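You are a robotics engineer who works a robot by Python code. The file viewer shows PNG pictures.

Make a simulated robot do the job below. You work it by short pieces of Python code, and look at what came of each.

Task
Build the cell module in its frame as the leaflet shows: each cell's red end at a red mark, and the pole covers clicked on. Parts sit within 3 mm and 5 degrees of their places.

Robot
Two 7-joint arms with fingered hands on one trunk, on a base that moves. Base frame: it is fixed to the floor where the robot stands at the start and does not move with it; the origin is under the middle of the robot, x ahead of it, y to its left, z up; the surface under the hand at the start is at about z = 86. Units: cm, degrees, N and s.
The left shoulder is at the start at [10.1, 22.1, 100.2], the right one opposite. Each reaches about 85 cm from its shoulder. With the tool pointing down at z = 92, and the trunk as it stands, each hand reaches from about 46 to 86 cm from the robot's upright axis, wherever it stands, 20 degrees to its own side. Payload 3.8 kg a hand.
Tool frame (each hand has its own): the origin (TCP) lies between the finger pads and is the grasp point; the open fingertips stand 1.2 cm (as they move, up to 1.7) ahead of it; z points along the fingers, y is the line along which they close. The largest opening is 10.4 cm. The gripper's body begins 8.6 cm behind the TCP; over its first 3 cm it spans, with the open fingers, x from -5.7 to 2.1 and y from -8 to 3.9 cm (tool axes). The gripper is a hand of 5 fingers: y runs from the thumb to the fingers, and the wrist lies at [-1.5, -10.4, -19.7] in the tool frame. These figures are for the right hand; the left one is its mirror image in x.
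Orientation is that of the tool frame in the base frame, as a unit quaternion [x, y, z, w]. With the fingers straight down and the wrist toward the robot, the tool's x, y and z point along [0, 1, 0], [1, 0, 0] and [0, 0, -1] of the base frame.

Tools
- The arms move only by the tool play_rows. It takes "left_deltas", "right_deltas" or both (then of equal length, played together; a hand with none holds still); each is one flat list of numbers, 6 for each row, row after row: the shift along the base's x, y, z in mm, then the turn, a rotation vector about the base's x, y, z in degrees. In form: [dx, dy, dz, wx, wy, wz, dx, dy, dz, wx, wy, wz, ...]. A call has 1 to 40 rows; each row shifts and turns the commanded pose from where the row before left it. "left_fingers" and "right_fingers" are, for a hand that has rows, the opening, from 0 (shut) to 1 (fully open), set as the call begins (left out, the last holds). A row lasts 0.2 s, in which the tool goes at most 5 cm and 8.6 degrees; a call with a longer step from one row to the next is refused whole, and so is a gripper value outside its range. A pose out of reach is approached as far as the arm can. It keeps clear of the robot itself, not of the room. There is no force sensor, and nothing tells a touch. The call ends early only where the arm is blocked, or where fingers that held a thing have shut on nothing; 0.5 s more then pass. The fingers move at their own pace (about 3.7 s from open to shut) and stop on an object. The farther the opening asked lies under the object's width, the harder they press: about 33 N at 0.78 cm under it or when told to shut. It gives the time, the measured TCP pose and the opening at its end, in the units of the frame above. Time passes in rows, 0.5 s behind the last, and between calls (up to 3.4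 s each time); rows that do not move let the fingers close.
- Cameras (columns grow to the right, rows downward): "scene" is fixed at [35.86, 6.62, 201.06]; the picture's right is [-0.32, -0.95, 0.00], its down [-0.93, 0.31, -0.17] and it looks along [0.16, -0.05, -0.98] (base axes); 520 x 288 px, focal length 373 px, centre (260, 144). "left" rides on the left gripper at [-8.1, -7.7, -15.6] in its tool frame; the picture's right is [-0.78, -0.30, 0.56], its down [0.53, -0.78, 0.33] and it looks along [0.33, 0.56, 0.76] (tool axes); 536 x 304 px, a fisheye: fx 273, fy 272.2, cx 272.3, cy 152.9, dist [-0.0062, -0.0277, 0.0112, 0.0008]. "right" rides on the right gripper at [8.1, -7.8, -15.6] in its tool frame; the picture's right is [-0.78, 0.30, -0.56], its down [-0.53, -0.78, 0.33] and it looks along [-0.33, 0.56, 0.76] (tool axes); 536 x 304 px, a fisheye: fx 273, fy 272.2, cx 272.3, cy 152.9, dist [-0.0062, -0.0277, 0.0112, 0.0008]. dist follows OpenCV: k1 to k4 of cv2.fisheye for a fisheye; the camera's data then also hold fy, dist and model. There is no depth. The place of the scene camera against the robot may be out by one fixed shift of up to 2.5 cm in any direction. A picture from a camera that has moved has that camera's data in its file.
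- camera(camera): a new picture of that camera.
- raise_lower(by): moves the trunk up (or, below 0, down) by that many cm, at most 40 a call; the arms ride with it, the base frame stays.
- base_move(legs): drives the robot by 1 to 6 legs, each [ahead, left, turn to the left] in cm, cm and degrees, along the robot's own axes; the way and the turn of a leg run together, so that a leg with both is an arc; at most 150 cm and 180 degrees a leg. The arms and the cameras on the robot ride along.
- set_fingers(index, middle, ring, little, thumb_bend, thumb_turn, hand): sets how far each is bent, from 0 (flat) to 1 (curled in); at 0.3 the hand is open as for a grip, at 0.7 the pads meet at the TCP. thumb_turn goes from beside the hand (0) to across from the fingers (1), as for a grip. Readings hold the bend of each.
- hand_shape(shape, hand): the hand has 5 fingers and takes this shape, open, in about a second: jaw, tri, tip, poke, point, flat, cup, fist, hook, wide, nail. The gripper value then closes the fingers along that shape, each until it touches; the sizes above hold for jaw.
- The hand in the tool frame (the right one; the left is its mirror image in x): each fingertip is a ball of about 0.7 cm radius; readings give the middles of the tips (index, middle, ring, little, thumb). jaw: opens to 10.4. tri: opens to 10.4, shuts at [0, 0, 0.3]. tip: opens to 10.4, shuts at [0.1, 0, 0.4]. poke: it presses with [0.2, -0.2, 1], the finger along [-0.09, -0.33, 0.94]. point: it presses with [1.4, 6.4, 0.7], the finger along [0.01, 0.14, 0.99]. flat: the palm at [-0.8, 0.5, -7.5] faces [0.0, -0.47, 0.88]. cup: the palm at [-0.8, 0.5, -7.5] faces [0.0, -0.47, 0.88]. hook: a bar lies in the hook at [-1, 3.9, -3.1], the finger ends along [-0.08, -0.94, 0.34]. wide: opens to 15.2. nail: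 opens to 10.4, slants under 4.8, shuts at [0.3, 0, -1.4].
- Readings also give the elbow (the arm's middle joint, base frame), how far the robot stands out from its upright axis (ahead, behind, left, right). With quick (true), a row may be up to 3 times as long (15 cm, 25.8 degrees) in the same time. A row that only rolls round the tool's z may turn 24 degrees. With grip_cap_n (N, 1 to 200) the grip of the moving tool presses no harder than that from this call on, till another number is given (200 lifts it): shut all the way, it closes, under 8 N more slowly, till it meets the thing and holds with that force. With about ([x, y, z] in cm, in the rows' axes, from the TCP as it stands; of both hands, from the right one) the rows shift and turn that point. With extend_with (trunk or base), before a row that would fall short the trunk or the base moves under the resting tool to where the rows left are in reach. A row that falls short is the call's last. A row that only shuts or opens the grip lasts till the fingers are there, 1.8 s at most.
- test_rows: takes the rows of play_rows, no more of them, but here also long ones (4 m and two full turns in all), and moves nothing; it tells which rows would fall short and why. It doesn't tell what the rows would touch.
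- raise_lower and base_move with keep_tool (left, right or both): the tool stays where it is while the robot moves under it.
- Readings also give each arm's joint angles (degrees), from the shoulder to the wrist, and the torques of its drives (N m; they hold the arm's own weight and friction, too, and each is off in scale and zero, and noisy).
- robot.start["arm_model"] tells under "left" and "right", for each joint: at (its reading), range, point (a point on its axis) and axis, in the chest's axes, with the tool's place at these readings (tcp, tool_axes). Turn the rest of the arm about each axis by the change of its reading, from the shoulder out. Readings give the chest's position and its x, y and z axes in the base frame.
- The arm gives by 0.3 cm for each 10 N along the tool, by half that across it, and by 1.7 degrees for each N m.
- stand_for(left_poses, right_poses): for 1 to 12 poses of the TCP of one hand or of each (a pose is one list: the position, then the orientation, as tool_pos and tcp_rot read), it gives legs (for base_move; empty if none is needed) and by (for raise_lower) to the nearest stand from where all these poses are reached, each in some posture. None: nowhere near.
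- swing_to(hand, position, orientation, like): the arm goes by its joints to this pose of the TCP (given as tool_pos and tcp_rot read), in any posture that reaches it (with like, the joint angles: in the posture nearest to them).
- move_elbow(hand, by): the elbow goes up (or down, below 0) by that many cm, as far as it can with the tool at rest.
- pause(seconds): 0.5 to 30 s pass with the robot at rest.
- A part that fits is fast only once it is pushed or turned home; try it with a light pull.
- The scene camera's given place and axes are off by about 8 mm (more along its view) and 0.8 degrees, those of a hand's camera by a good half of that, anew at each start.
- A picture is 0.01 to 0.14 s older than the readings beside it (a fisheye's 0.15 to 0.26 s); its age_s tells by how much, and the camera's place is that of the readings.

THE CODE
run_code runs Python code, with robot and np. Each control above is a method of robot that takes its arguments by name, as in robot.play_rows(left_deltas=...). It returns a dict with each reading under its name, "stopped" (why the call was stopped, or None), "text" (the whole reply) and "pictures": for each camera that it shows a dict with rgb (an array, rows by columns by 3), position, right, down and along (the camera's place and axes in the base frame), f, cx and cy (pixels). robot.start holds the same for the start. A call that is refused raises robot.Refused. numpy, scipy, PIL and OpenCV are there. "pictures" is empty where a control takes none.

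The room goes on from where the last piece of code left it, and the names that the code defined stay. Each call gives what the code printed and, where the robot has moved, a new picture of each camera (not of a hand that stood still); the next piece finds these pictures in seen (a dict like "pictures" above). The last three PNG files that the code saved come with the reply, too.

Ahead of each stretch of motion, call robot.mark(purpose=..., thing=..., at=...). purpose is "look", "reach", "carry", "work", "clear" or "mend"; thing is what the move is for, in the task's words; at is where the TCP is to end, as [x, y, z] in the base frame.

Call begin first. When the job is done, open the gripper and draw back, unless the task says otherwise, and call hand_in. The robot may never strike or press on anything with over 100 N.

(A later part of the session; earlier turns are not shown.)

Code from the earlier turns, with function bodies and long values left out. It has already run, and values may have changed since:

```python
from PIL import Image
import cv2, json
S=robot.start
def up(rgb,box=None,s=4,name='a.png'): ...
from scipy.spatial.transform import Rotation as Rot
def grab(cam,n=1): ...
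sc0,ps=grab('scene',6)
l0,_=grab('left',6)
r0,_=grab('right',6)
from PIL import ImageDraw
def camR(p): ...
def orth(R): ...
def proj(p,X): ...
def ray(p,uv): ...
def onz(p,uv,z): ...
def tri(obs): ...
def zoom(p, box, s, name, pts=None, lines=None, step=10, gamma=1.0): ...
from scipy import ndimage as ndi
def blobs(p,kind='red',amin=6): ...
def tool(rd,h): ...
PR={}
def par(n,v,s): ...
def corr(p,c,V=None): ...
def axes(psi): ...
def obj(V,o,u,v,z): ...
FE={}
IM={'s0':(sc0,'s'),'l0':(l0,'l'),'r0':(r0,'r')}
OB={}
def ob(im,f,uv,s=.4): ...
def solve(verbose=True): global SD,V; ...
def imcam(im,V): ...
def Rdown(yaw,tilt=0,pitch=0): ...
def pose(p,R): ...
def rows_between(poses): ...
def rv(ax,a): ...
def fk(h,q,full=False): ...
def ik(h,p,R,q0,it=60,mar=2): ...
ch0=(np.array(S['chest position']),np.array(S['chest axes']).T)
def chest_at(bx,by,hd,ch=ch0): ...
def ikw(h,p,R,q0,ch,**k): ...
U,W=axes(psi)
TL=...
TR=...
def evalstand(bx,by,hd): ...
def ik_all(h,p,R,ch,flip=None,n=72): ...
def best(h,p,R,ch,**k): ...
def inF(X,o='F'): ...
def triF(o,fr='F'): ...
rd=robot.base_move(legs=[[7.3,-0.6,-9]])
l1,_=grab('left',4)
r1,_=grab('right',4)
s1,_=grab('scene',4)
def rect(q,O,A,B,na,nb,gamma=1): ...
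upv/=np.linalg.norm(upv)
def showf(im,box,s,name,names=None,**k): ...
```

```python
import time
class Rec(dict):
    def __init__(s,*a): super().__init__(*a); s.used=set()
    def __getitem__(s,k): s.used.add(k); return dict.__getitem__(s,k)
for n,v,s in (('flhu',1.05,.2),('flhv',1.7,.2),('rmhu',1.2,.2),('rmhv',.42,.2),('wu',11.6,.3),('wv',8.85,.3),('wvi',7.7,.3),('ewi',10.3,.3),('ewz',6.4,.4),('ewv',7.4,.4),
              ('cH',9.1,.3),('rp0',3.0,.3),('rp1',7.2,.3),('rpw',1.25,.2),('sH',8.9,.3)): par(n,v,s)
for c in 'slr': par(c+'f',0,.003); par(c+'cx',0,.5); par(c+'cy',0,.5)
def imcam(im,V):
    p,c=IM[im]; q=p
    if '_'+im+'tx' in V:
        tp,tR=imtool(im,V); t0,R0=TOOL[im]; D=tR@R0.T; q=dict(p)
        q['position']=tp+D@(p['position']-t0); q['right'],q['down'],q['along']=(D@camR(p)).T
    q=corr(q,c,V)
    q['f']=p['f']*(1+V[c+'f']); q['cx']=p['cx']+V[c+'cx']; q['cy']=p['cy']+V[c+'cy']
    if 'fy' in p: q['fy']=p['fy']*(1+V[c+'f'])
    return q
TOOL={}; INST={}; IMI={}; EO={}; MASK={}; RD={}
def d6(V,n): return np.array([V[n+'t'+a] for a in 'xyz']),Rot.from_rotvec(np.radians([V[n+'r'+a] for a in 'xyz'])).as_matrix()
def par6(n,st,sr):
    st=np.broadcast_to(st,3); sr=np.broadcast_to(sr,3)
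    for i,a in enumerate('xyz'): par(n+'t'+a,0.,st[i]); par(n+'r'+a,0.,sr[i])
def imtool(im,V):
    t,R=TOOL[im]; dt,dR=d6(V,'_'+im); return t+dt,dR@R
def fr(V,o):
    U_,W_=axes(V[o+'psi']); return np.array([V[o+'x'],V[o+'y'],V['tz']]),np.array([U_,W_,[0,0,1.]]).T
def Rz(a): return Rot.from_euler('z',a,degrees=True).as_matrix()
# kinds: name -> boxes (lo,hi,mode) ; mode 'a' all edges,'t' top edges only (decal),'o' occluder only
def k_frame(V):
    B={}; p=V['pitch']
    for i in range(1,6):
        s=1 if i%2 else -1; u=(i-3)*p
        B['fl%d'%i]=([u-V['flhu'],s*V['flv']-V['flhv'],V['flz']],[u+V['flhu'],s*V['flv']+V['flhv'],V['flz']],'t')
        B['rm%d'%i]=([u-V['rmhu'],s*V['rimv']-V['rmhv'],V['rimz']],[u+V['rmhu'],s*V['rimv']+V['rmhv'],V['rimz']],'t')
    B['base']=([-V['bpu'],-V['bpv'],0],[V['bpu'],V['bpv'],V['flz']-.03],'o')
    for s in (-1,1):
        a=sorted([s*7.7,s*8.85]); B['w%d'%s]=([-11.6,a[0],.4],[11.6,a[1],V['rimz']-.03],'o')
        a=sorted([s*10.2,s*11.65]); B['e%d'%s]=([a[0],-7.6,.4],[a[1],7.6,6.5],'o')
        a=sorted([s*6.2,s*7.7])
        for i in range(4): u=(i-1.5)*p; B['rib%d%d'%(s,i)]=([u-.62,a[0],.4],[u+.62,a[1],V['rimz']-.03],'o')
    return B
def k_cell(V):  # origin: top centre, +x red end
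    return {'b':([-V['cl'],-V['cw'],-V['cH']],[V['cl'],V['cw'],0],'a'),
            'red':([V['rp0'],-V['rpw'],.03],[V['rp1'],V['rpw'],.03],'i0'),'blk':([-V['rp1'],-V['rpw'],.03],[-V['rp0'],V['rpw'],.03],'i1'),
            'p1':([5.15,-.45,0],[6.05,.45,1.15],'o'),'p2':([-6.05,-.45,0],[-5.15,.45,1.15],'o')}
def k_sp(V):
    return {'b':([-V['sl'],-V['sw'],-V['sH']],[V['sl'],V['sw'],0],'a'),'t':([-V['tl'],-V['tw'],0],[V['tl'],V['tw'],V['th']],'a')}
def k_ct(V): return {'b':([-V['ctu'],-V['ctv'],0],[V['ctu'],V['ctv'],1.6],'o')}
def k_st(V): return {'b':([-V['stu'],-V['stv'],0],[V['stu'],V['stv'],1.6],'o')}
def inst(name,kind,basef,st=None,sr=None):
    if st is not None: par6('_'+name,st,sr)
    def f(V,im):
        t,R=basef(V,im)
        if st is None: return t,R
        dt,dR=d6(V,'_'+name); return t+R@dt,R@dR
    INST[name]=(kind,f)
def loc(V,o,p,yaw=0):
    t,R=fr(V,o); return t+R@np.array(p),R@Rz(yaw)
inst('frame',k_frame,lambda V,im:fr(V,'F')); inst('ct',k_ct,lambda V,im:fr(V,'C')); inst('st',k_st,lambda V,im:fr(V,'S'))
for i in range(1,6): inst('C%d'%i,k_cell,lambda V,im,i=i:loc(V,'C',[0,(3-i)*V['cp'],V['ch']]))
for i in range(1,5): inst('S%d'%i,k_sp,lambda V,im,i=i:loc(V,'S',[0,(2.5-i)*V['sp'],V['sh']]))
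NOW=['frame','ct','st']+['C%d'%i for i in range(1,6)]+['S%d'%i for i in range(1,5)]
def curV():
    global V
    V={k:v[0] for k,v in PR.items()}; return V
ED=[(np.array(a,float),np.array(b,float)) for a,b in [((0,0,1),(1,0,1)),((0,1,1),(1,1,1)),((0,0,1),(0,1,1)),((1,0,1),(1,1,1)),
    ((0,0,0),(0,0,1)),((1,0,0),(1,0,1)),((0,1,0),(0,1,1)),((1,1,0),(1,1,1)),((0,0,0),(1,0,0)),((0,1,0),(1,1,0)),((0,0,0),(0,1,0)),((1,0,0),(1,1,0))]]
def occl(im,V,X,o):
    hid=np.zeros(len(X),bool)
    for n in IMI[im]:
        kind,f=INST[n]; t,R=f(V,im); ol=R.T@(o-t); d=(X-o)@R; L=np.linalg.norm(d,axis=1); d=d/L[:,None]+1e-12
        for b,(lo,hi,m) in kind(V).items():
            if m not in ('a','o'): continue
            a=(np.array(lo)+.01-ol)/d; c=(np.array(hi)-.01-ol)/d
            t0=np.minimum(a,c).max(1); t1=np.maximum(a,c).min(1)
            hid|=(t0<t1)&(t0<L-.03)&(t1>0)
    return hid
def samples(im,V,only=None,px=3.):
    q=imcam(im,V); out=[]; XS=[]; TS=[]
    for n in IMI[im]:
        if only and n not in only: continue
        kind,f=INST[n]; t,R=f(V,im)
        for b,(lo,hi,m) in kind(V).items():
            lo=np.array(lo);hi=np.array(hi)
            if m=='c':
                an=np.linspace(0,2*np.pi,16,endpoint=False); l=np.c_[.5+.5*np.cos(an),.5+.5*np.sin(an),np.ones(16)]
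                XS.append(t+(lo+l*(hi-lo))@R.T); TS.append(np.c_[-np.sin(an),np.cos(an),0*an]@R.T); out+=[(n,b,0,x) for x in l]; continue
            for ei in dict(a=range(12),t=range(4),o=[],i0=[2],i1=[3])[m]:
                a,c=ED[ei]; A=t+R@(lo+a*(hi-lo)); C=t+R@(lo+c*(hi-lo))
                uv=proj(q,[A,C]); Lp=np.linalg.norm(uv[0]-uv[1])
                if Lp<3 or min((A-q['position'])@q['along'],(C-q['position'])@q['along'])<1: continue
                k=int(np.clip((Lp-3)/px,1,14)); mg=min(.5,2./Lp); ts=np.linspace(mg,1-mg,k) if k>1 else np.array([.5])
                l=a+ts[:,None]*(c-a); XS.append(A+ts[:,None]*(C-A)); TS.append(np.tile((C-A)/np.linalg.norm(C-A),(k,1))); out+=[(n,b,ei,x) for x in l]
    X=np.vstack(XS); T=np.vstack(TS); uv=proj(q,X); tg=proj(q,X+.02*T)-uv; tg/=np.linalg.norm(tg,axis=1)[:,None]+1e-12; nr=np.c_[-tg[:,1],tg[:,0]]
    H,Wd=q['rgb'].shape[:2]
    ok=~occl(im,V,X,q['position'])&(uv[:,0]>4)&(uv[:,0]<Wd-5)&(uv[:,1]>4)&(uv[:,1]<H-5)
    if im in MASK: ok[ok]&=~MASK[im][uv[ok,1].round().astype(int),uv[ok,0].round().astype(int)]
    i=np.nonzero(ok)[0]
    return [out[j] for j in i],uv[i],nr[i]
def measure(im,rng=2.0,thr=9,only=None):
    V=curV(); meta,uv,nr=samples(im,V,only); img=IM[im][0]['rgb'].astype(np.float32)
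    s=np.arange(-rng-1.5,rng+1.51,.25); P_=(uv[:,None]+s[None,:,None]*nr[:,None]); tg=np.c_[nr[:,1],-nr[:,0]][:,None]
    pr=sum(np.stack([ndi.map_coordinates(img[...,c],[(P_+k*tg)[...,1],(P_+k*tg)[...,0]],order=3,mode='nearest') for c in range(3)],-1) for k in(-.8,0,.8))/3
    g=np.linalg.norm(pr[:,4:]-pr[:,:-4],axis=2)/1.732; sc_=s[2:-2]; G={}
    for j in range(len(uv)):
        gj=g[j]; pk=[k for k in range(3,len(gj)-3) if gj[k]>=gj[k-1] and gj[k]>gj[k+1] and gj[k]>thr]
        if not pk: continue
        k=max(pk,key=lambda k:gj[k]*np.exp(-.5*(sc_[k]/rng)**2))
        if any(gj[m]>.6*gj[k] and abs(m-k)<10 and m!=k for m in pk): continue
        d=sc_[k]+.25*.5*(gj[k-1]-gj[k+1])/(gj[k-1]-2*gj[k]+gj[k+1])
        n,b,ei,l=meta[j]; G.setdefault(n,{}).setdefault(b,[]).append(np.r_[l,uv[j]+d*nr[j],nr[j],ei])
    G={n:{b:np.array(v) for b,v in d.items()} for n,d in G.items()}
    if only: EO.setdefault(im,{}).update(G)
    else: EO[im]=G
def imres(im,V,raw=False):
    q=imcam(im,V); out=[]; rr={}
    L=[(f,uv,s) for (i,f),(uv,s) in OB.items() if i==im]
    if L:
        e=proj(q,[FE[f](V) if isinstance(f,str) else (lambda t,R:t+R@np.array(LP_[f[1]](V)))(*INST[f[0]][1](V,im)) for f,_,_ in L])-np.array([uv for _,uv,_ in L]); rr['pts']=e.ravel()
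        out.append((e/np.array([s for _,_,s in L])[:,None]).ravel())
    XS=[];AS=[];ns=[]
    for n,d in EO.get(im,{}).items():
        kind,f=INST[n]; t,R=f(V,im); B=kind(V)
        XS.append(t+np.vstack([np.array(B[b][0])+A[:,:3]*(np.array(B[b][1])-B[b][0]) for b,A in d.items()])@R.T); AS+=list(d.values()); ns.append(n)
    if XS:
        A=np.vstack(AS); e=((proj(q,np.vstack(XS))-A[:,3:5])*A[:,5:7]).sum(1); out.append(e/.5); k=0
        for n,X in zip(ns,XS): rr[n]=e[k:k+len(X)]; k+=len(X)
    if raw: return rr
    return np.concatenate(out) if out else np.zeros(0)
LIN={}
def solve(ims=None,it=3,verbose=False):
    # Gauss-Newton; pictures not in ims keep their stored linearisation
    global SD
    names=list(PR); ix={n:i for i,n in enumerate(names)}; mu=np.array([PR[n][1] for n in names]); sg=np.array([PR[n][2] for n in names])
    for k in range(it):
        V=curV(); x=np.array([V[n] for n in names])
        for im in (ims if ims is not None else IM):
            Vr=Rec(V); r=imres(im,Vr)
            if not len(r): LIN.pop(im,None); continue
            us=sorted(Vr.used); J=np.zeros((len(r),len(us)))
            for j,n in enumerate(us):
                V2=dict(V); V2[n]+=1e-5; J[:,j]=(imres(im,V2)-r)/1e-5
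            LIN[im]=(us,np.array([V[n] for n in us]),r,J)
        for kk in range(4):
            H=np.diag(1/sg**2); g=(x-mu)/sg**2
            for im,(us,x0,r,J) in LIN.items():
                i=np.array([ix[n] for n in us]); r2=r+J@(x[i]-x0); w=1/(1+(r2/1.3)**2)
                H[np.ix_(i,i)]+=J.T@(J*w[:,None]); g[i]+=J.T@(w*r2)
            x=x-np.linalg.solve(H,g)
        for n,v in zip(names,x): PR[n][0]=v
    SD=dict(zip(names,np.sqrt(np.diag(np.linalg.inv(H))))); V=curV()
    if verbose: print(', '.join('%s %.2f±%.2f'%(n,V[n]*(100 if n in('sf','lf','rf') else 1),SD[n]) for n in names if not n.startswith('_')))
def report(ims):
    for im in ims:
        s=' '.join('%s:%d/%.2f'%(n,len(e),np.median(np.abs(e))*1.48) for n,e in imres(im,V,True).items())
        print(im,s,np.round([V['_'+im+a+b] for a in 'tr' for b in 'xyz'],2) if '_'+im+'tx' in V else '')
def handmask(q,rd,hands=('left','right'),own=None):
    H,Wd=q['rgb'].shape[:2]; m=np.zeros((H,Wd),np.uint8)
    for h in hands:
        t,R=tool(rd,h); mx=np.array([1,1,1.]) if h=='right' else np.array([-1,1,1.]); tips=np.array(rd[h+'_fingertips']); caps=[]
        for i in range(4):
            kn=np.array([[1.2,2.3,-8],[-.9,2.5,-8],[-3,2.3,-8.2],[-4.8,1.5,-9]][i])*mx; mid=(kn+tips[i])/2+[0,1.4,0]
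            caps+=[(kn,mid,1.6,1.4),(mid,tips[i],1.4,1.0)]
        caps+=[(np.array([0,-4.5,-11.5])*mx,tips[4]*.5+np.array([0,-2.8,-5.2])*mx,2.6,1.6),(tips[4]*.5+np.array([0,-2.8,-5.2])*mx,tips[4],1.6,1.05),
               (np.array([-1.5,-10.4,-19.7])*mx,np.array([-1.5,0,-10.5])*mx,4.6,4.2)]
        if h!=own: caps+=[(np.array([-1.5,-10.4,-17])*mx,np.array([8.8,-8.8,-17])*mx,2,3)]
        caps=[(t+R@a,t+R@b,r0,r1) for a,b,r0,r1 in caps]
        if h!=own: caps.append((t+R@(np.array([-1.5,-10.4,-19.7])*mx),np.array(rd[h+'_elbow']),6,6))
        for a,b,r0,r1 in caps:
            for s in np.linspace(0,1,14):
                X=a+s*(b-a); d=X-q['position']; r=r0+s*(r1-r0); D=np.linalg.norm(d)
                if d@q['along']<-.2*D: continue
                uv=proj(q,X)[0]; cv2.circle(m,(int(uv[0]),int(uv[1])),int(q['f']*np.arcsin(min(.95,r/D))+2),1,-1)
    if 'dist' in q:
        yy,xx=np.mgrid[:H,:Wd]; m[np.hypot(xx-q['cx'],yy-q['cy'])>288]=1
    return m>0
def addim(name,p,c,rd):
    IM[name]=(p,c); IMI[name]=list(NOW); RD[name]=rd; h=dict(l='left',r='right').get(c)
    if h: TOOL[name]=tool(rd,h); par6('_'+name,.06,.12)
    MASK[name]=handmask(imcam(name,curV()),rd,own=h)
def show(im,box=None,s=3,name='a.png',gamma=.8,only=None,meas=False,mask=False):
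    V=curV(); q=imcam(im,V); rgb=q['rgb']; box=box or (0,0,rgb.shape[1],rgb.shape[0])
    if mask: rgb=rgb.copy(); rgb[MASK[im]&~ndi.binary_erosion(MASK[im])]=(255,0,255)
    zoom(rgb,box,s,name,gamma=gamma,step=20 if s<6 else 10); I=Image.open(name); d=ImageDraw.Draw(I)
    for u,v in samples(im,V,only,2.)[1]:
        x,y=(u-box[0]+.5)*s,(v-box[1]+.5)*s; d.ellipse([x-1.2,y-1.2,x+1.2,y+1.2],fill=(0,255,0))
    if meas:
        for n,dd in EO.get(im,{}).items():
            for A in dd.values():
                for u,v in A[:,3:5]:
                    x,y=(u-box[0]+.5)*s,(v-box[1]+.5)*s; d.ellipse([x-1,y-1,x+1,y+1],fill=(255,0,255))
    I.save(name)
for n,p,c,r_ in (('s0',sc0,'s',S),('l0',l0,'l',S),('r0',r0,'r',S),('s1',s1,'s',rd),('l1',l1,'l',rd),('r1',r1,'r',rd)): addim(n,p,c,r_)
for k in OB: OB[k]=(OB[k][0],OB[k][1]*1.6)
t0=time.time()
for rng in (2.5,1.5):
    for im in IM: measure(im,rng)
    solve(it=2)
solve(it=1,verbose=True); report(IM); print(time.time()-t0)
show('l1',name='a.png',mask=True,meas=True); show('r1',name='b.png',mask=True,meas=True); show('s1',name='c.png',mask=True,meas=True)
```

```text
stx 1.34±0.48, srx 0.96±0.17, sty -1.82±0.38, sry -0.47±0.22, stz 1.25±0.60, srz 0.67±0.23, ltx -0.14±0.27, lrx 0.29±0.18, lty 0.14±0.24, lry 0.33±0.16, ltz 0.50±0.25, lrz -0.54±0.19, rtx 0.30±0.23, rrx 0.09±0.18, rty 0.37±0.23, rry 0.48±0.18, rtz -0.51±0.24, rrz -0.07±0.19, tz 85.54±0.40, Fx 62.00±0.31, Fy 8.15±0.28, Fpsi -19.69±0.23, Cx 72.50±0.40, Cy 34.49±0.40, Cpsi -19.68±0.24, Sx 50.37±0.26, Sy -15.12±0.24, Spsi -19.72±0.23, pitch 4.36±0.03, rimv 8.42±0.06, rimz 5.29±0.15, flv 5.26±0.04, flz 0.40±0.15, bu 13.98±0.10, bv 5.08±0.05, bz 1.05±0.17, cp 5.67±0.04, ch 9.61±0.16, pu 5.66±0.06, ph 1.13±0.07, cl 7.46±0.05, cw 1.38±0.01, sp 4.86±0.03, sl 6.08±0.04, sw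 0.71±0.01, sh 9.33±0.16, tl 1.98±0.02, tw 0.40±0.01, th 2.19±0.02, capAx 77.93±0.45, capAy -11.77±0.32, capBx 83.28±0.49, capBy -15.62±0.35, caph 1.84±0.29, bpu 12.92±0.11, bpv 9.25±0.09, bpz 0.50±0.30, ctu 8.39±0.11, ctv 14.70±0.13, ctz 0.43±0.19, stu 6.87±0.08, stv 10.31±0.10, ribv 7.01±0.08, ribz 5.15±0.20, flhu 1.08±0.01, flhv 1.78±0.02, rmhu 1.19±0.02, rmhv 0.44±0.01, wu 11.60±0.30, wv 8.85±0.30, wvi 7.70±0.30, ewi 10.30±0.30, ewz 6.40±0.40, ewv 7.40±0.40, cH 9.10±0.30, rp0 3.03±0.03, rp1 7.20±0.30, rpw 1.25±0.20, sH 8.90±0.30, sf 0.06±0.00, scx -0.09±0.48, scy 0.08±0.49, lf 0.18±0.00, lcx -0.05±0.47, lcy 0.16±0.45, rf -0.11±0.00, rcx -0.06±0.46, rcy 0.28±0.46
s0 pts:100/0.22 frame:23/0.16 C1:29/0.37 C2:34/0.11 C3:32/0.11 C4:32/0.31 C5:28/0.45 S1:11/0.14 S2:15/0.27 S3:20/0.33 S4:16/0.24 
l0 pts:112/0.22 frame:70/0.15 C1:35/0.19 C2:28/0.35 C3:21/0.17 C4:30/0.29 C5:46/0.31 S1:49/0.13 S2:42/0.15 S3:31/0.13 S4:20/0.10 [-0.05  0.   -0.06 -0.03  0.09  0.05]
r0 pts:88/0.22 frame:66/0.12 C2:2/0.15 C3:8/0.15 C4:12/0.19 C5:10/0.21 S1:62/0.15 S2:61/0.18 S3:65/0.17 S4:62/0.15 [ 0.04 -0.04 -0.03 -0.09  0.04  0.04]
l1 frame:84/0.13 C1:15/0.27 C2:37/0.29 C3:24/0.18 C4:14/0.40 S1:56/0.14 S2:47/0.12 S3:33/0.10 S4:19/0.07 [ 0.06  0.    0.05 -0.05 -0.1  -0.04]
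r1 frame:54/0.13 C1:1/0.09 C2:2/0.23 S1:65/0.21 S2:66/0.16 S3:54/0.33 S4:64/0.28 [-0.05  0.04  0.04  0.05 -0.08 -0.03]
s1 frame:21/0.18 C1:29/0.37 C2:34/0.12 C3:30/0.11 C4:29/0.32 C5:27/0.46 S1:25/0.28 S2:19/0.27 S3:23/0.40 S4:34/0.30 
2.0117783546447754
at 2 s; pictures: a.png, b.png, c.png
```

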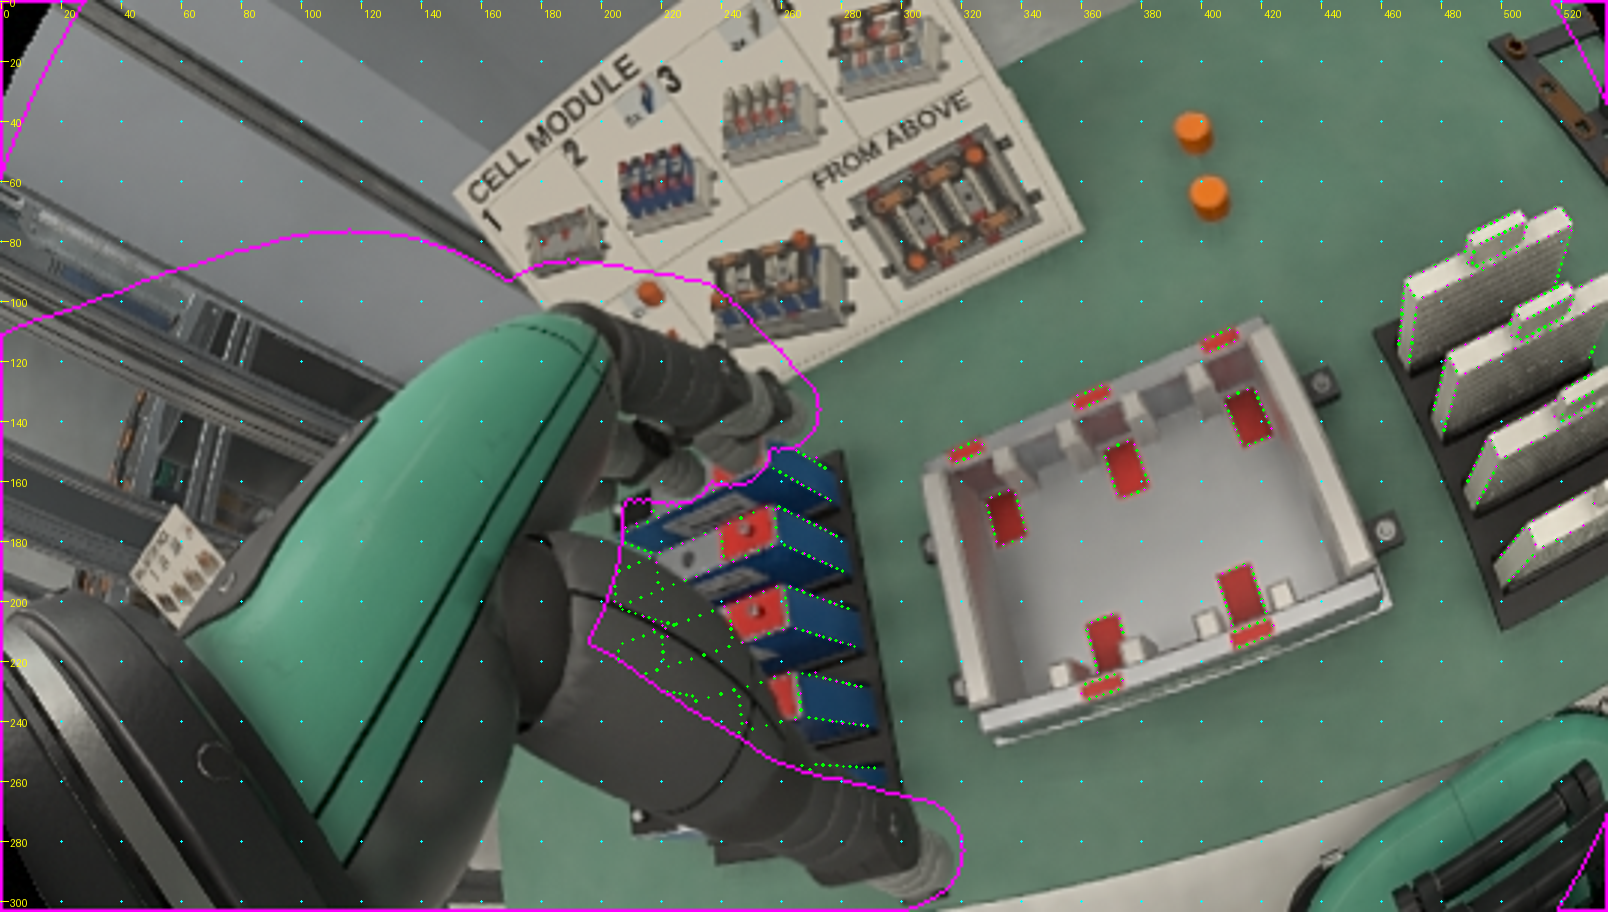

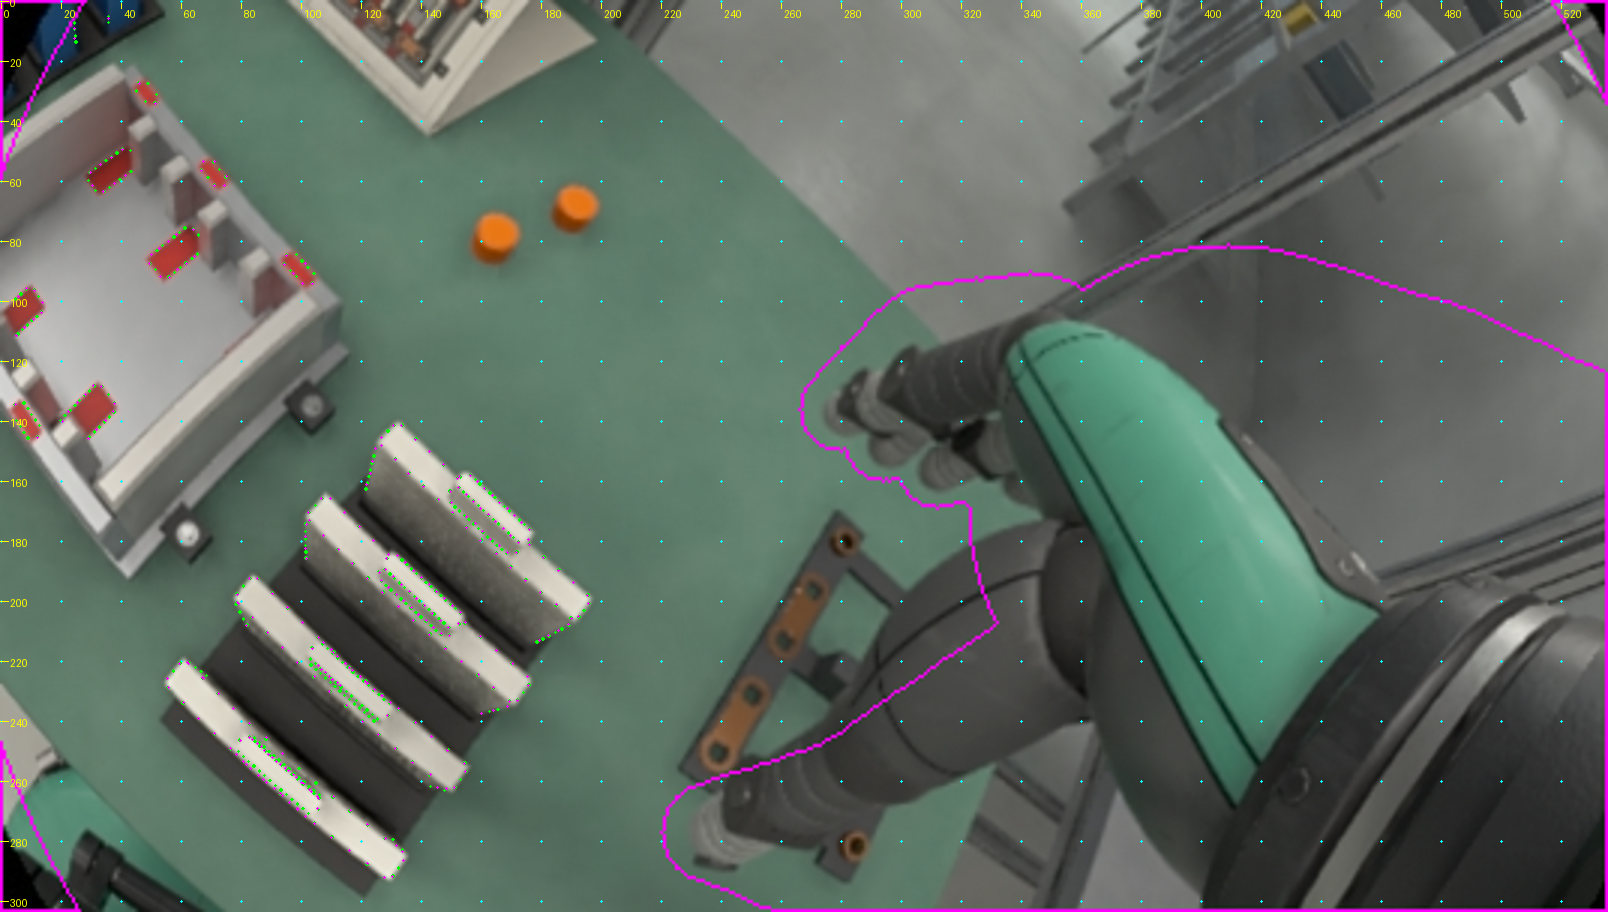

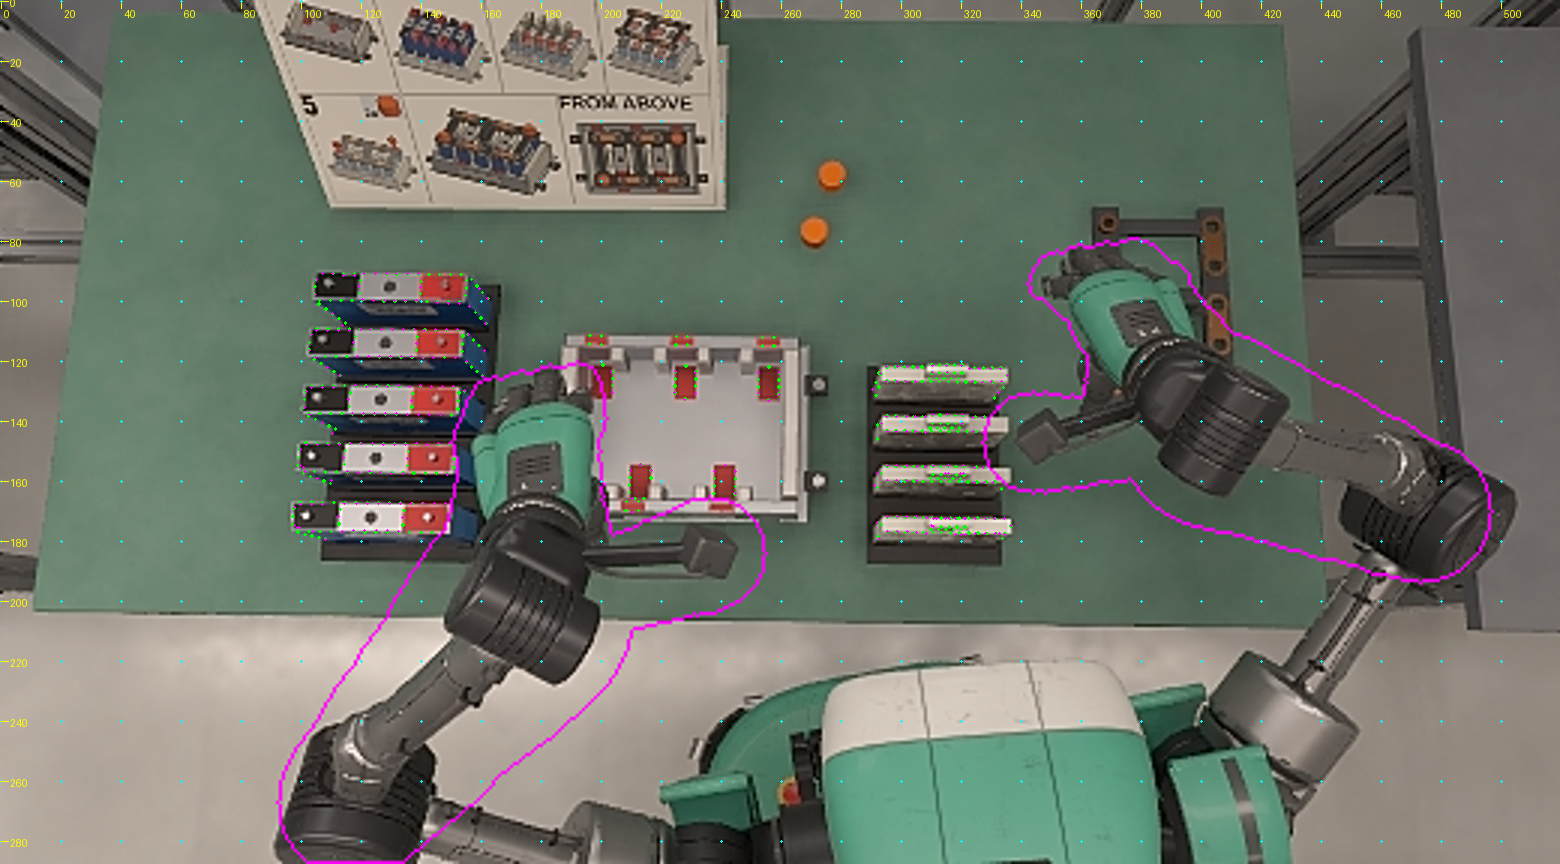

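```python
import inspect
def handmask(q,rd,hands=('left','right'),own=None):
    H,Wd=q['rgb'].shape[:2]; m=np.zeros((H,Wd),np.uint8)
    for h in hands:
        t,R=tool(rd,h); mx=np.array([1,1,1.]) if h=='right' else np.array([-1,1,1.]); tips=np.array(rd[h+'_fingertips']); caps=[]
        for i in range(4):
            kn=np.array([[1.0,2.3,-7],[-.9,2.5,-7],[-3,2.3,-7.2],[-4.8,1.5,-8]][i])*mx; mid=(kn+tips[i])/2+[0,1.5,.5]
            caps+=[(kn,mid,1.5,1.25),(mid,tips[i],1.25,.95)]
        tb=np.array([.6,-2.0,-8.6])*mx; tm=(tips[4]+tb)/2+np.array([0,-.7,0])
        caps+=[(tb,tm,2.5,1.7),(tm,tips[4],1.7,1.0),(np.array([-1.5,-10.4,-19.7])*mx,np.array([-1.5,0,-10])*mx,4.2,3.6)]
        if h!=own: caps+=[(np.array([-1.5,-10.4,-17])*mx,np.array([8.8,-8.8,-17])*mx,2,3)]
        caps=[(t+R@a,t+R@b,r0,r1) for a,b,r0,r1 in caps]
        if h!=own: caps.append((t+R@(np.array([-1.5,-10.4,-19.7])*mx),np.array(rd[h+'_elbow']),6,6))
        for a,b,r0,r1 in caps:
            for s in np.linspace(0,1,14):
                X=a+s*(b-a); d=X-q['position']; r=r0+s*(r1-r0); D=np.linalg.norm(d)
                if d@q['along']<-.2*D: continue
                uv=proj(q,X)[0]; cv2.circle(m,(int(uv[0]),int(uv[1])),int(q['f']*np.arcsin(min(.95,r/D))+2),1,-1)
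    if 'dist' in q:
        yy,xx=np.mgrid[:H,:Wd]; m[np.hypot(xx-q['cx'],yy-q['cy'])>288]=1
    return m>0
for im in IM: MASK[im]=handmask(imcam(im,V),RD[im],own=dict(l='left',r='right').get(IM[im][1])); measure(im,1.5)
solve(it=2)
def path(start,wps,vmax=4.2,wmax=7.5,blend=3,acc=3):
    # smooth rows through way points (position,R); box-filtered so that corners are rounded and the ends are eased
    Ps=[np.array(start[0],float)]; Rs=[Rot.from_matrix(start[1])]; T=[0.]
    for w in wps:
        p,R=np.array(w[0],float),Rot.from_matrix(w[1]); vm=w[2] if len(w)>2 else vmax
        T.append(T[-1]+max(np.linalg.norm(p-Ps[-1])/vm,np.degrees((R*Rs[-1].inv()).magnitude())/wmax,1e-3)); Ps.append(p); Rs.append(R)
    b=min(blend,max(T[-1],.5)); n=int(np.ceil(T[-1]+b-1e-6)); k=(T[-1]+b)/n; Ps=np.array(Ps)
    from scipy.spatial.transform import Slerp
    sl=Slerp(T,Rot.concatenate(Rs)); out=[(Ps[0],start[1])]
    for i in range(1,n+1):
        tt=np.clip(i*k-np.linspace(0,b,21),0,T[-1])
        out.append((np.array([np.interp(tt,T,Ps[:,j]).mean() for j in range(3)]),sl(tt).mean().as_matrix()))
    return out
CMD={h:tool(rd,h) for h in('left','right')}
def brief(rd,hs=('left','right')):
    print('t',rd['time'],'stopped',rd['stopped'],'chest',rd['chest position'])
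    for h in hs:
        t,R=tool(rd,h); print(h,'F',inF(t).round(2),'yaw %.2f'%(np.degrees(np.arctan2(R[1,1],R[0,1]))-V['Fpsi']),'err',(fr(V,'F')[1].T@(t-CMD[h][0])).round(2),(fr(V,'F')[1].T@np.degrees(Rot.from_matrix(R@CMD[h][1].T).as_rotvec())).round(2),'w',rd[h+'_width'],rd[h+'_shape'])
        print('   tips',rd[h+'_fingertips'],'bend',rd[h+'_bend']); print('   q',rd[h+'_joint angles'],'tq',rd[h+'_joint torques'],'elbow',rd[h+'_elbow'])
def go(left=None,right=None,lf=None,rf=None,test=False,hold=0,pk={},**kw):
    global rd
    ps={h:path(CMD[h],w,**pk) if w else [CMD[h],CMD[h]] for h,w in(('left',left),('right',right)) if w is not None}
    n=max(len(p) for p in ps.values())+hold; a={}
    for h,p in ps.items(): a[h+'_deltas']=[round(x,4) for x in rows_between(p+[p[-1]]*(n-len(p)))]
    t=robot.test_rows(**a)['text']
    if test or 'every row is in reach' not in t:
        print('TEST',n-1,'rows:',t.split('\n')[0]); 
        if not test: raise RuntimeError('not in reach')
        return
    if lf is not None: a['left_fingers']=float(lf)
    if rf is not None: a['right_fingers']=float(rf)
    rd=robot.play_rows(**a,**kw)
    for h,p in ps.items(): CMD[h]=p[-1]
    print(n-1,'rows',end=' '); brief(rd,list(ps))
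    extra=[l for l in rd['text'].split('\n') if not l.startswith(('left_','right_','time','trunk','robot x','stands','chest'))]
    if extra: print(extra)
    if rd['stopped']: raise RuntimeError(rd['stopped'])
psi=V['Fpsi']; U,W=axes(psi)
for v,u,dy in ((-11.2,8.6,90),(-5.6,0,90),(0,-8.6,90),(5.6,4.3,-90),(11.2,-4.3,-90)):
    seq=[CMD['left'],(obj(V,'C',0,v,15),Rdown(psi)),(obj(V,'C',0,v,9),Rdown(psi)),(obj(V,'C',0,v,21),Rdown(psi)),(obj(V,'F',u,0,20),Rdown(psi+dy)),(obj(V,'F',u,0,9),Rdown(psi+dy))]
    print(v,u,dy,robot.test_rows(left_deltas=rows_between(seq))['text'].split('\n')[0])
brief(rd)
```

```text
-11.2 8.6 90 every row is in reach
-5.6 0 90 every row is in reach
0 -8.6 90 every row is in reach
5.6 4.3 -90 every row is in reach
11.2 -4.3 -90 every row is in reach
t 1.7 stopped None chest [13.59, -2.22, 101.49]
left F [-3.78 -9.89 34.19] yaw 10.75 err [0. 0. 0.] [0. 0. 0.] w 10.32 jaw
   tips [[-0.63, 5.78, 0.32], [1.1, 5.84, 0.43], [2.74, 5.97, -0.01], [4.35, 5.72, -1.87], [-0.07, -5.85, 0.26]] bend [0.3, 0.3, 0.3, 0.3, 0.3, 0.97]
   q [152.5, 53.6, -69.5, 96.9, 97.7, -115.2, 45.7] tq [9.65, -4.16, 4.54, -2.79, -0.54, 0.37, -0.12] elbow [37.4, 38.46, 114.69]
right F [32.99  0.98 28.57] yaw 10.75 err [0. 0. 0.] [0. 0. 0.] w 10.39 jaw
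   tips [[0.64, 5.78, 0.23], [-1.06, 5.93, 0.5], [-2.83, 5.9, -0.01], [-4.3, 5.67, -1.9], [-0.03, -5.93, 0.2]] bend [0.3, 0.3, 0.3, 0.3, 0.3, 0.97]
   q [134.5, 42.1, -58.3, 102.7, -93.3, 115.2, -122.5] tq [11.35, -1.57, 5.09, -1.9, -0.54, -0.18, -0.06] elbow [31.24, -45.16, 111.46]
at 2 s; pictures: scene
```

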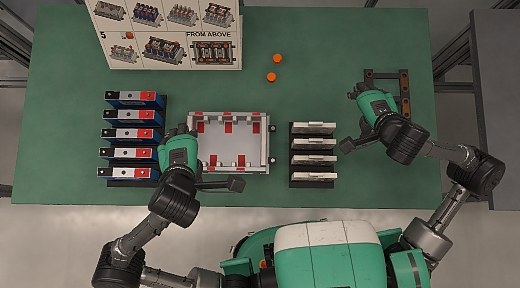

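```python
tgt=obj(V,'C',0,-2*V['cp'],V['ch']+3.5)
robot.mark(purpose="reach",thing="cell",at=[float(x) for x in tgt-[0,0,4]])
rd=robot.hand_shape(shape='tri',hand='left'); brief(rd,['left'])
go(left=[(tgt+[0,0,4],Rdown(psi)),(tgt,Rdown(psi))],lf=.42)
CNT=[1]
def snap(cams='l',n=3,rngs=(4,2.5,1.5),fit=True):
    CNT[0]+=1; names=[]
    for c in cams:
        p,_=grab(dict(l='left',r='right',s='scene')[c],n); nm=c+str(CNT[0]); addim(nm,p,c,rd); names.append(nm)
    if fit: refit(names,rngs)
    return names
def refit(names,rngs=(4,2.5,1.5)):
    for rng in rngs:
        for nm in names: measure(nm,rng)
        solve(names,it=2)
    report(names)
nm=snap('l'); solve(it=1,verbose=True)
show(nm[0],(150,80,400,304),6,'a.png',mask=True)
q=imcam(nm[0],V); t,R=imtool(nm[0],V)
def circ(q,X,r):
    d=X-q['position']; a=np.cross(d,[0.1,0.2,1]); a/=np.linalg.norm(a); b=np.cross(d,a); b/=np.linalg.norm(b); an=np.linspace(0,2*np.pi,25)[:,None]
    return proj(q,X+r*(np.cos(an)*a+np.sin(an)*b))
zoom(q,(190,120,310,260),9,'b.png',lines=[circ(q,t+R@np.array(x),.7) for x in rd['left_fingertips']],gamma=.6)
```

```text
t 2.6 stopped None chest [13.51, -2.21, 101.51]
left F [-3.86 -9.96 34.24] yaw 10.75 err [-0.08 -0.07  0.05] [ 0.04 -0.16  0.  ] w 10.2 tri
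   tips [[-0.73, 5.83, 0.25], [0.94, 5.88, 0.38], [2.51, -0.75, -5.01], [3.64, -0.91, -5.67], [-0.07, -5.85, 0.26]] bend [0.31, 0.3, 0.92, 0.92, 0.3, 0.97]
   q [152.5, 53.6, -69.5, 96.9, 97.7, -115.2, 45.7] tq [8.75, -3.84, 4.53, -2.63, -0.59, 0.47, -0.1] elbow [37.4, 38.46, 114.69]
12 rows t 6.0 stopped None chest [13.51, -2.21, 101.51]
left F [-28.41 -10.4   13.18] yaw -0.03 err [-0.06 -0.06  0.06] [-0.23 -0.12 -0.03] w 4.39 tri
   tips [[-0.87, 2.94, 0.49], [0.88, 2.83, 0.39], [2.51, -0.68, -5.51], [3.74, -0.83, -6.19], [-0.03, -2.94, 0.29]] bend [0.53, 0.53, 0.95, 0.96, 0.53, 1.0]
   q [124.8, 95.6, -73.8, 101.2, 97.6, -85.0, -3.3] tq [5.79, -3.48, 7.38, -0.38, -0.12, 0.58, -0.06] elbow [24.62, 48.06, 100.93]
["left joints allow a turn about the tool's z of: [80.0, -80.0]"]
l2 frame:31/0.19 C1:45/0.37 C2:39/0.36 C3:35/0.27 C4:39/0.16 C5:48/0.17 [-0.02  0.   -0.05  0.05  0.03  0.05]
stx 1.57±0.47, srx 0.99±0.17, sty -1.70±0.35, sry -0.45±0.22, stz 1.82±0.46, srz 0.78±0.16, ltx 0.20±0.22, lrx 0.30±0.14, lty -0.02±0.21, lry 0.28±0.14, ltz 0.43±0.24, lrz -0.44±0.15, rtx 0.39±0.21, rrx 0.04±0.17, rty 0.51±0.20, rry 0.51±0.16, rtz -0.55±0.23, rrz 0.04±0.15, tz 86.10±0.30, Fx 61.72±0.20, Fy 7.83±0.19, Fpsi -19.81±0.17, Cx 72.13±0.23, Cy 33.87±0.22, Cpsi -19.81±0.17, Sx 50.16±0.19, Sy -15.19±0.19, Spsi -19.84±0.17, pitch 4.32±0.01, rimv 8.33±0.03, rimz 5.22±0.14, flv 5.21±0.02, flz 0.38±0.14, bu 13.84±0.06, bv 5.03±0.04, bz 1.02±0.17, cp 5.61±0.02, ch 9.58±0.15, pu 5.61±0.05, ph 1.11±0.07, cl 7.39±0.03, cw 1.37±0.01, sp 4.81±0.02, sl 6.02±0.02, sw 0.70±0.00, sh 9.19±0.15, tl 1.96±0.01, tw 0.39±0.00, th 2.16±0.02, capAx 77.44±0.31, capAy -11.92±0.24, capBx 82.73±0.33, capBy -15.74±0.25, caph 1.82±0.29, bpu 12.79±0.07, bpv 9.16±0.07, bpz 0.50±0.30, ctu 8.30±0.10, ctv 14.54±0.10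, ctz 0.44±0.19, stu 6.80±0.07, stv 10.21±0.08, ribv 6.93±0.07, ribz 5.08±0.19, flhu 1.07±0.01, flhv 1.77±0.02, rmhu 1.18±0.02, rmhv 0.44±0.01, wu 11.60±0.30, wv 8.85±0.30, wvi 7.70±0.30, ewi 10.30±0.30, ewz 6.40±0.40, ewv 7.40±0.40, cH 9.10±0.30, rp0 2.99±0.02, rp1 7.20±0.30, rpw 1.25±0.20, sH 8.90±0.30, sf 0.08±0.00, scx -0.11±0.48, scy 0.09±0.49, lf -0.01±0.00, lcx 0.05±0.45, lcy 0.26±0.44, rf -0.18±0.00, rcx -0.05±0.46, rcy 0.29±0.46
at 6 s; pictures: scene, left, a.png, b.png
```

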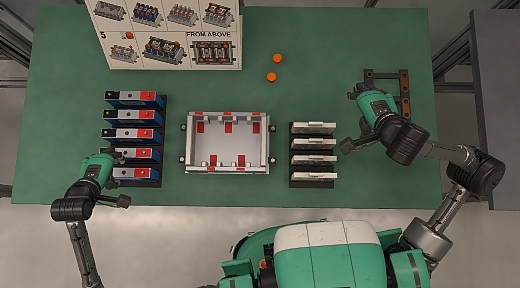

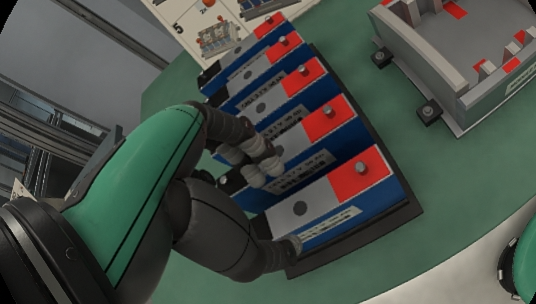

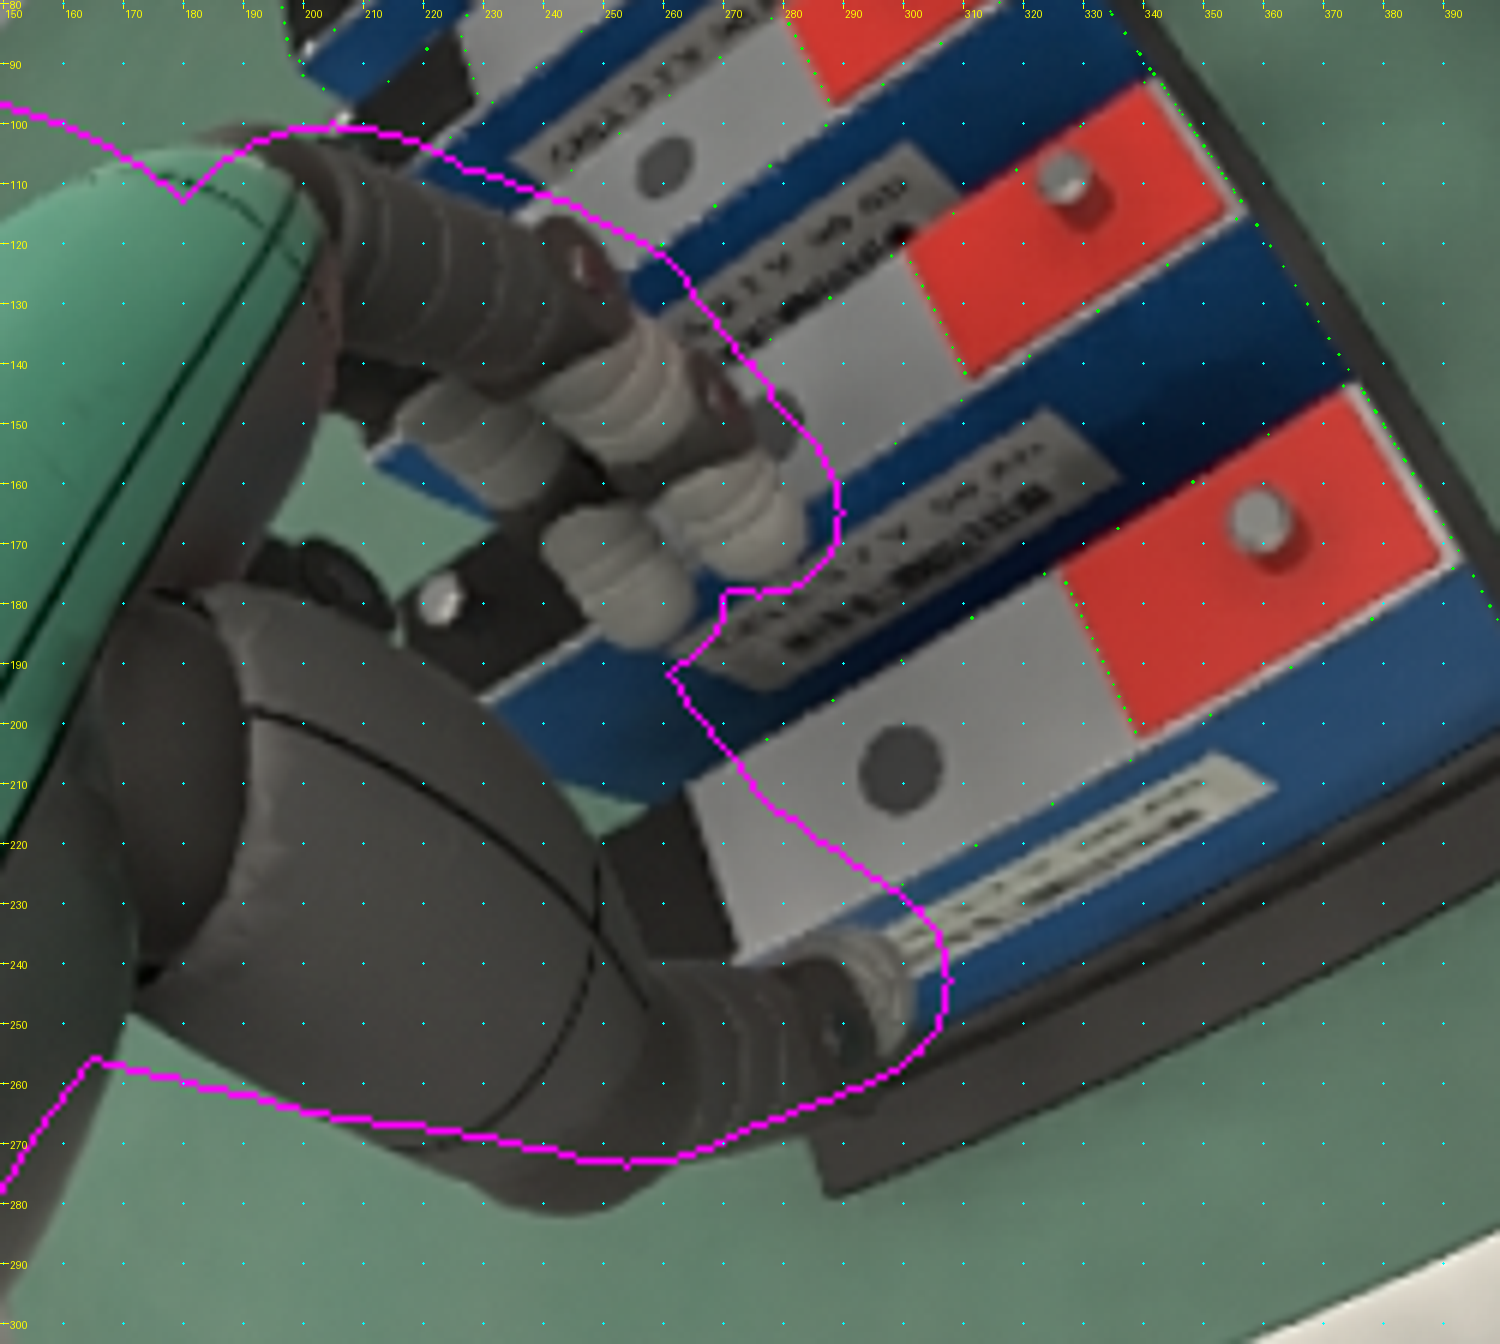

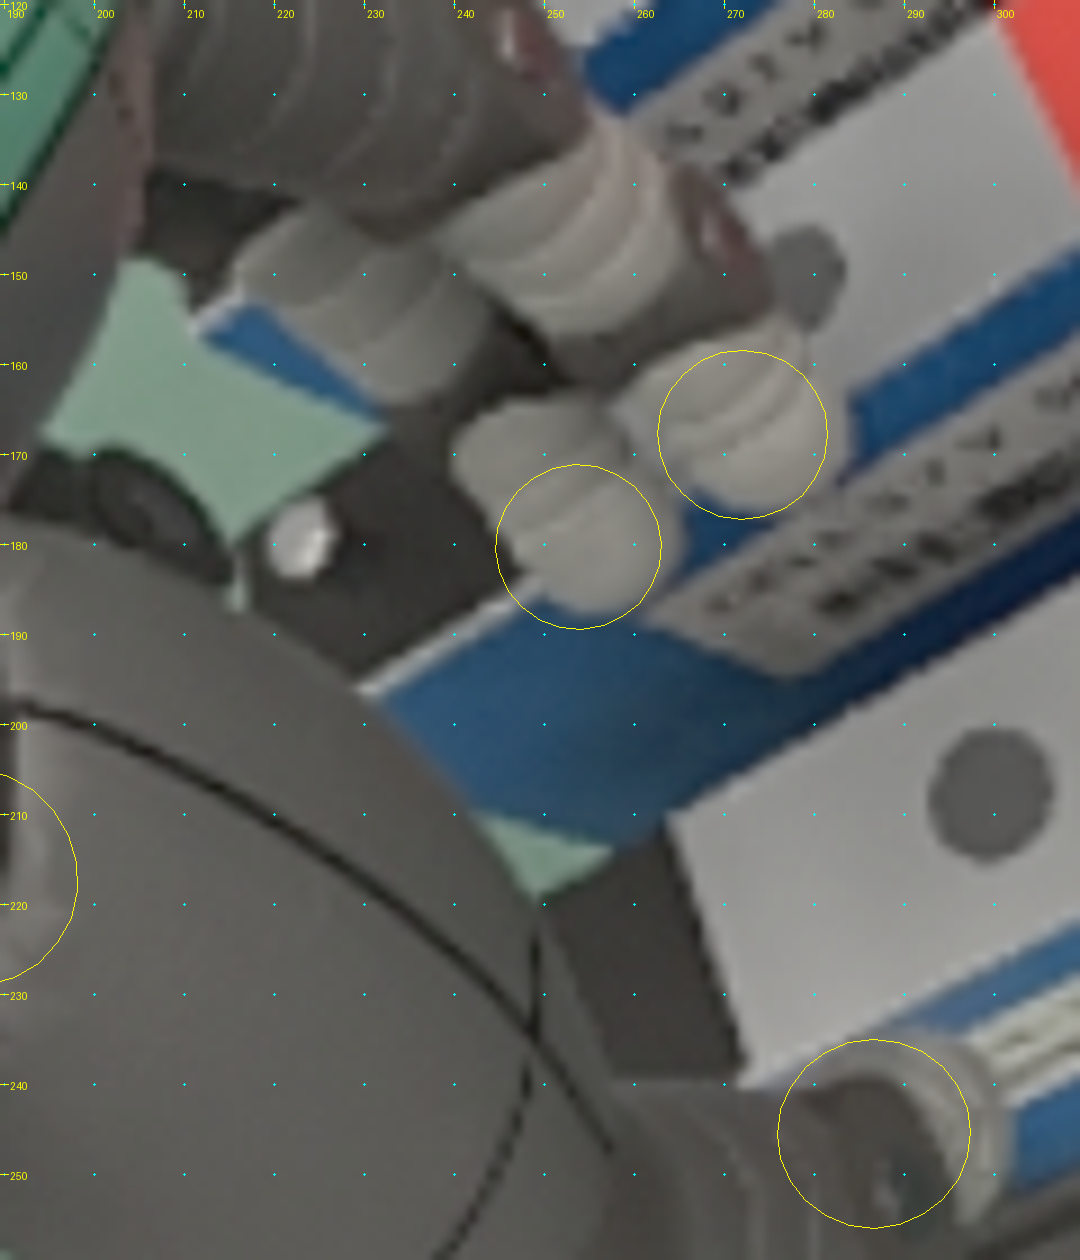

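```python
def tipob(im,i,uv,s=1.2):
    h=dict(l='left',r='right')[IM[im][1]]; x=np.array(RD[im][h+'_fingertips'][i]); n='tip_%s_%d'%(im,i)
    FE[n]=lambda V:(lambda t,R:t+R@x)(*imtool(im,V)); ob(im,n,uv,s)
tipob('l2',0,(274.3,165.5)); tipob('l2',1,(256,178.5)); tipob('l2',4,(289.5,245),2)
ob('l2','v5',(299.4,207.7),.3); ob('l2','v3',(260.2,107.2),.3); ob('l2','pr5',(359.4,166.2),.4); ob('l2','pr4',(327,109),.4); ob('l2','pb4',(222.2,179),.5)
solve(it=2,verbose=True)
q=imcam('l2',V); t,R=imtool('l2',V)
def ontool(uv,x):
    o=R.T@(q['position']-t); d=R.T@ray(q,uv); return (o+d*(x-o[0])/d[0]).round(2)
for n,uv,x in (('tip',(274.3,165.5),-.87),('DIP',(263,153),-.9),('PIP',(240,133),-1),('MCP',(203,122),-1.2),('DIPout',(272,142),-.9),('PIPout',(250,120),-1),('thumb mid',(262,253),0),('thumb out',(280,267),0),('thumb out2',(258,277),0)): print(n,ontool(uv,x))
print(inF(t,'C'),-2*V['cp'])
zoom(q,(360,0,536,150),8,'a.png',gamma=.7)
```

```text
stx 1.41±0.44, srx 0.99±0.17, sty -1.65±0.31, sry -0.45±0.22, stz 1.70±0.42, srz 0.80±0.15, ltx 0.04±0.07, lrx 0.33±0.14, lty 0.12±0.08, lry 0.28±0.13, ltz 0.46±0.21, lrz -0.45±0.15, rtx 0.29±0.17, rrx 0.03±0.16, rty 0.43±0.13, rry 0.50±0.16, rtz -0.64±0.18, rrz 0.06±0.15, tz 86.08±0.24, Fx 61.73±0.13, Fy 8.01±0.09, Fpsi -19.82±0.16, Cx 72.18±0.15, Cy 34.07±0.10, Cpsi -19.83±0.16, Sx 50.16±0.15, Sy -15.04±0.13, Spsi -19.86±0.16, pitch 4.32±0.01, rimv 8.34±0.03, rimz 5.23±0.14, flv 5.21±0.02, flz 0.39±0.14, bu 13.85±0.05, bv 5.04±0.04, bz 1.02±0.17, cp 5.62±0.02, ch 9.59±0.14, pu 5.62±0.03, ph 1.08±0.04, cl 7.40±0.02, cw 1.37±0.01, sp 4.82±0.01, sl 6.02±0.02, sw 0.70±0.00, sh 9.19±0.15, tl 1.97±0.01, tw 0.39±0.00, th 2.17±0.02, capAx 77.47±0.29, capAy -11.77±0.19, capBx 82.76±0.32, capBy -15.59±0.21, caph 1.83±0.29, bpu 12.81±0.07, bpv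 9.17±0.07, bpz 0.50±0.30, ctu 8.31±0.10, ctv 14.56±0.10, ctz 0.44±0.19, stu 6.81±0.07, stv 10.22±0.08, ribv 6.94±0.06, ribz 5.09±0.19, flhu 1.07±0.01, flhv 1.77±0.02, rmhu 1.18±0.02, rmhv 0.44±0.01, wu 11.60±0.30, wv 8.85±0.30, wvi 7.70±0.30, ewi 10.30±0.30, ewz 6.40±0.40, ewv 7.40±0.40, cH 9.10±0.30, rp0 2.99±0.02, rp1 7.20±0.30, rpw 1.25±0.20, sH 8.90±0.30, sf 0.08±0.00, scx -0.10±0.48, scy 0.09±0.49, lf 0.00±0.00, lcx 0.00±0.45, lcy 0.26±0.44, rf -0.18±0.00, rcx -0.05±0.46, rcy 0.29±0.46
tip [-0.87  3.02  0.55]
DIP [-0.9   3.68 -0.63]
PIP [-1.    4.22 -3.17]
MCP [-1.2   2.81 -7.04]
DIPout [-0.9   5.9   1.72]
PIPout [-1.    6.74 -1.08]
thumb mid [ 0.   -3.75 -3.08]
thumb out [ 0.   -4.57 -1.72]
thumb out2 [ 0.   -5.13 -4.08]
[ -0.56763674 -11.26510108  12.54475378] -11.232886715650972
at 6 s; pictures: a.png
```

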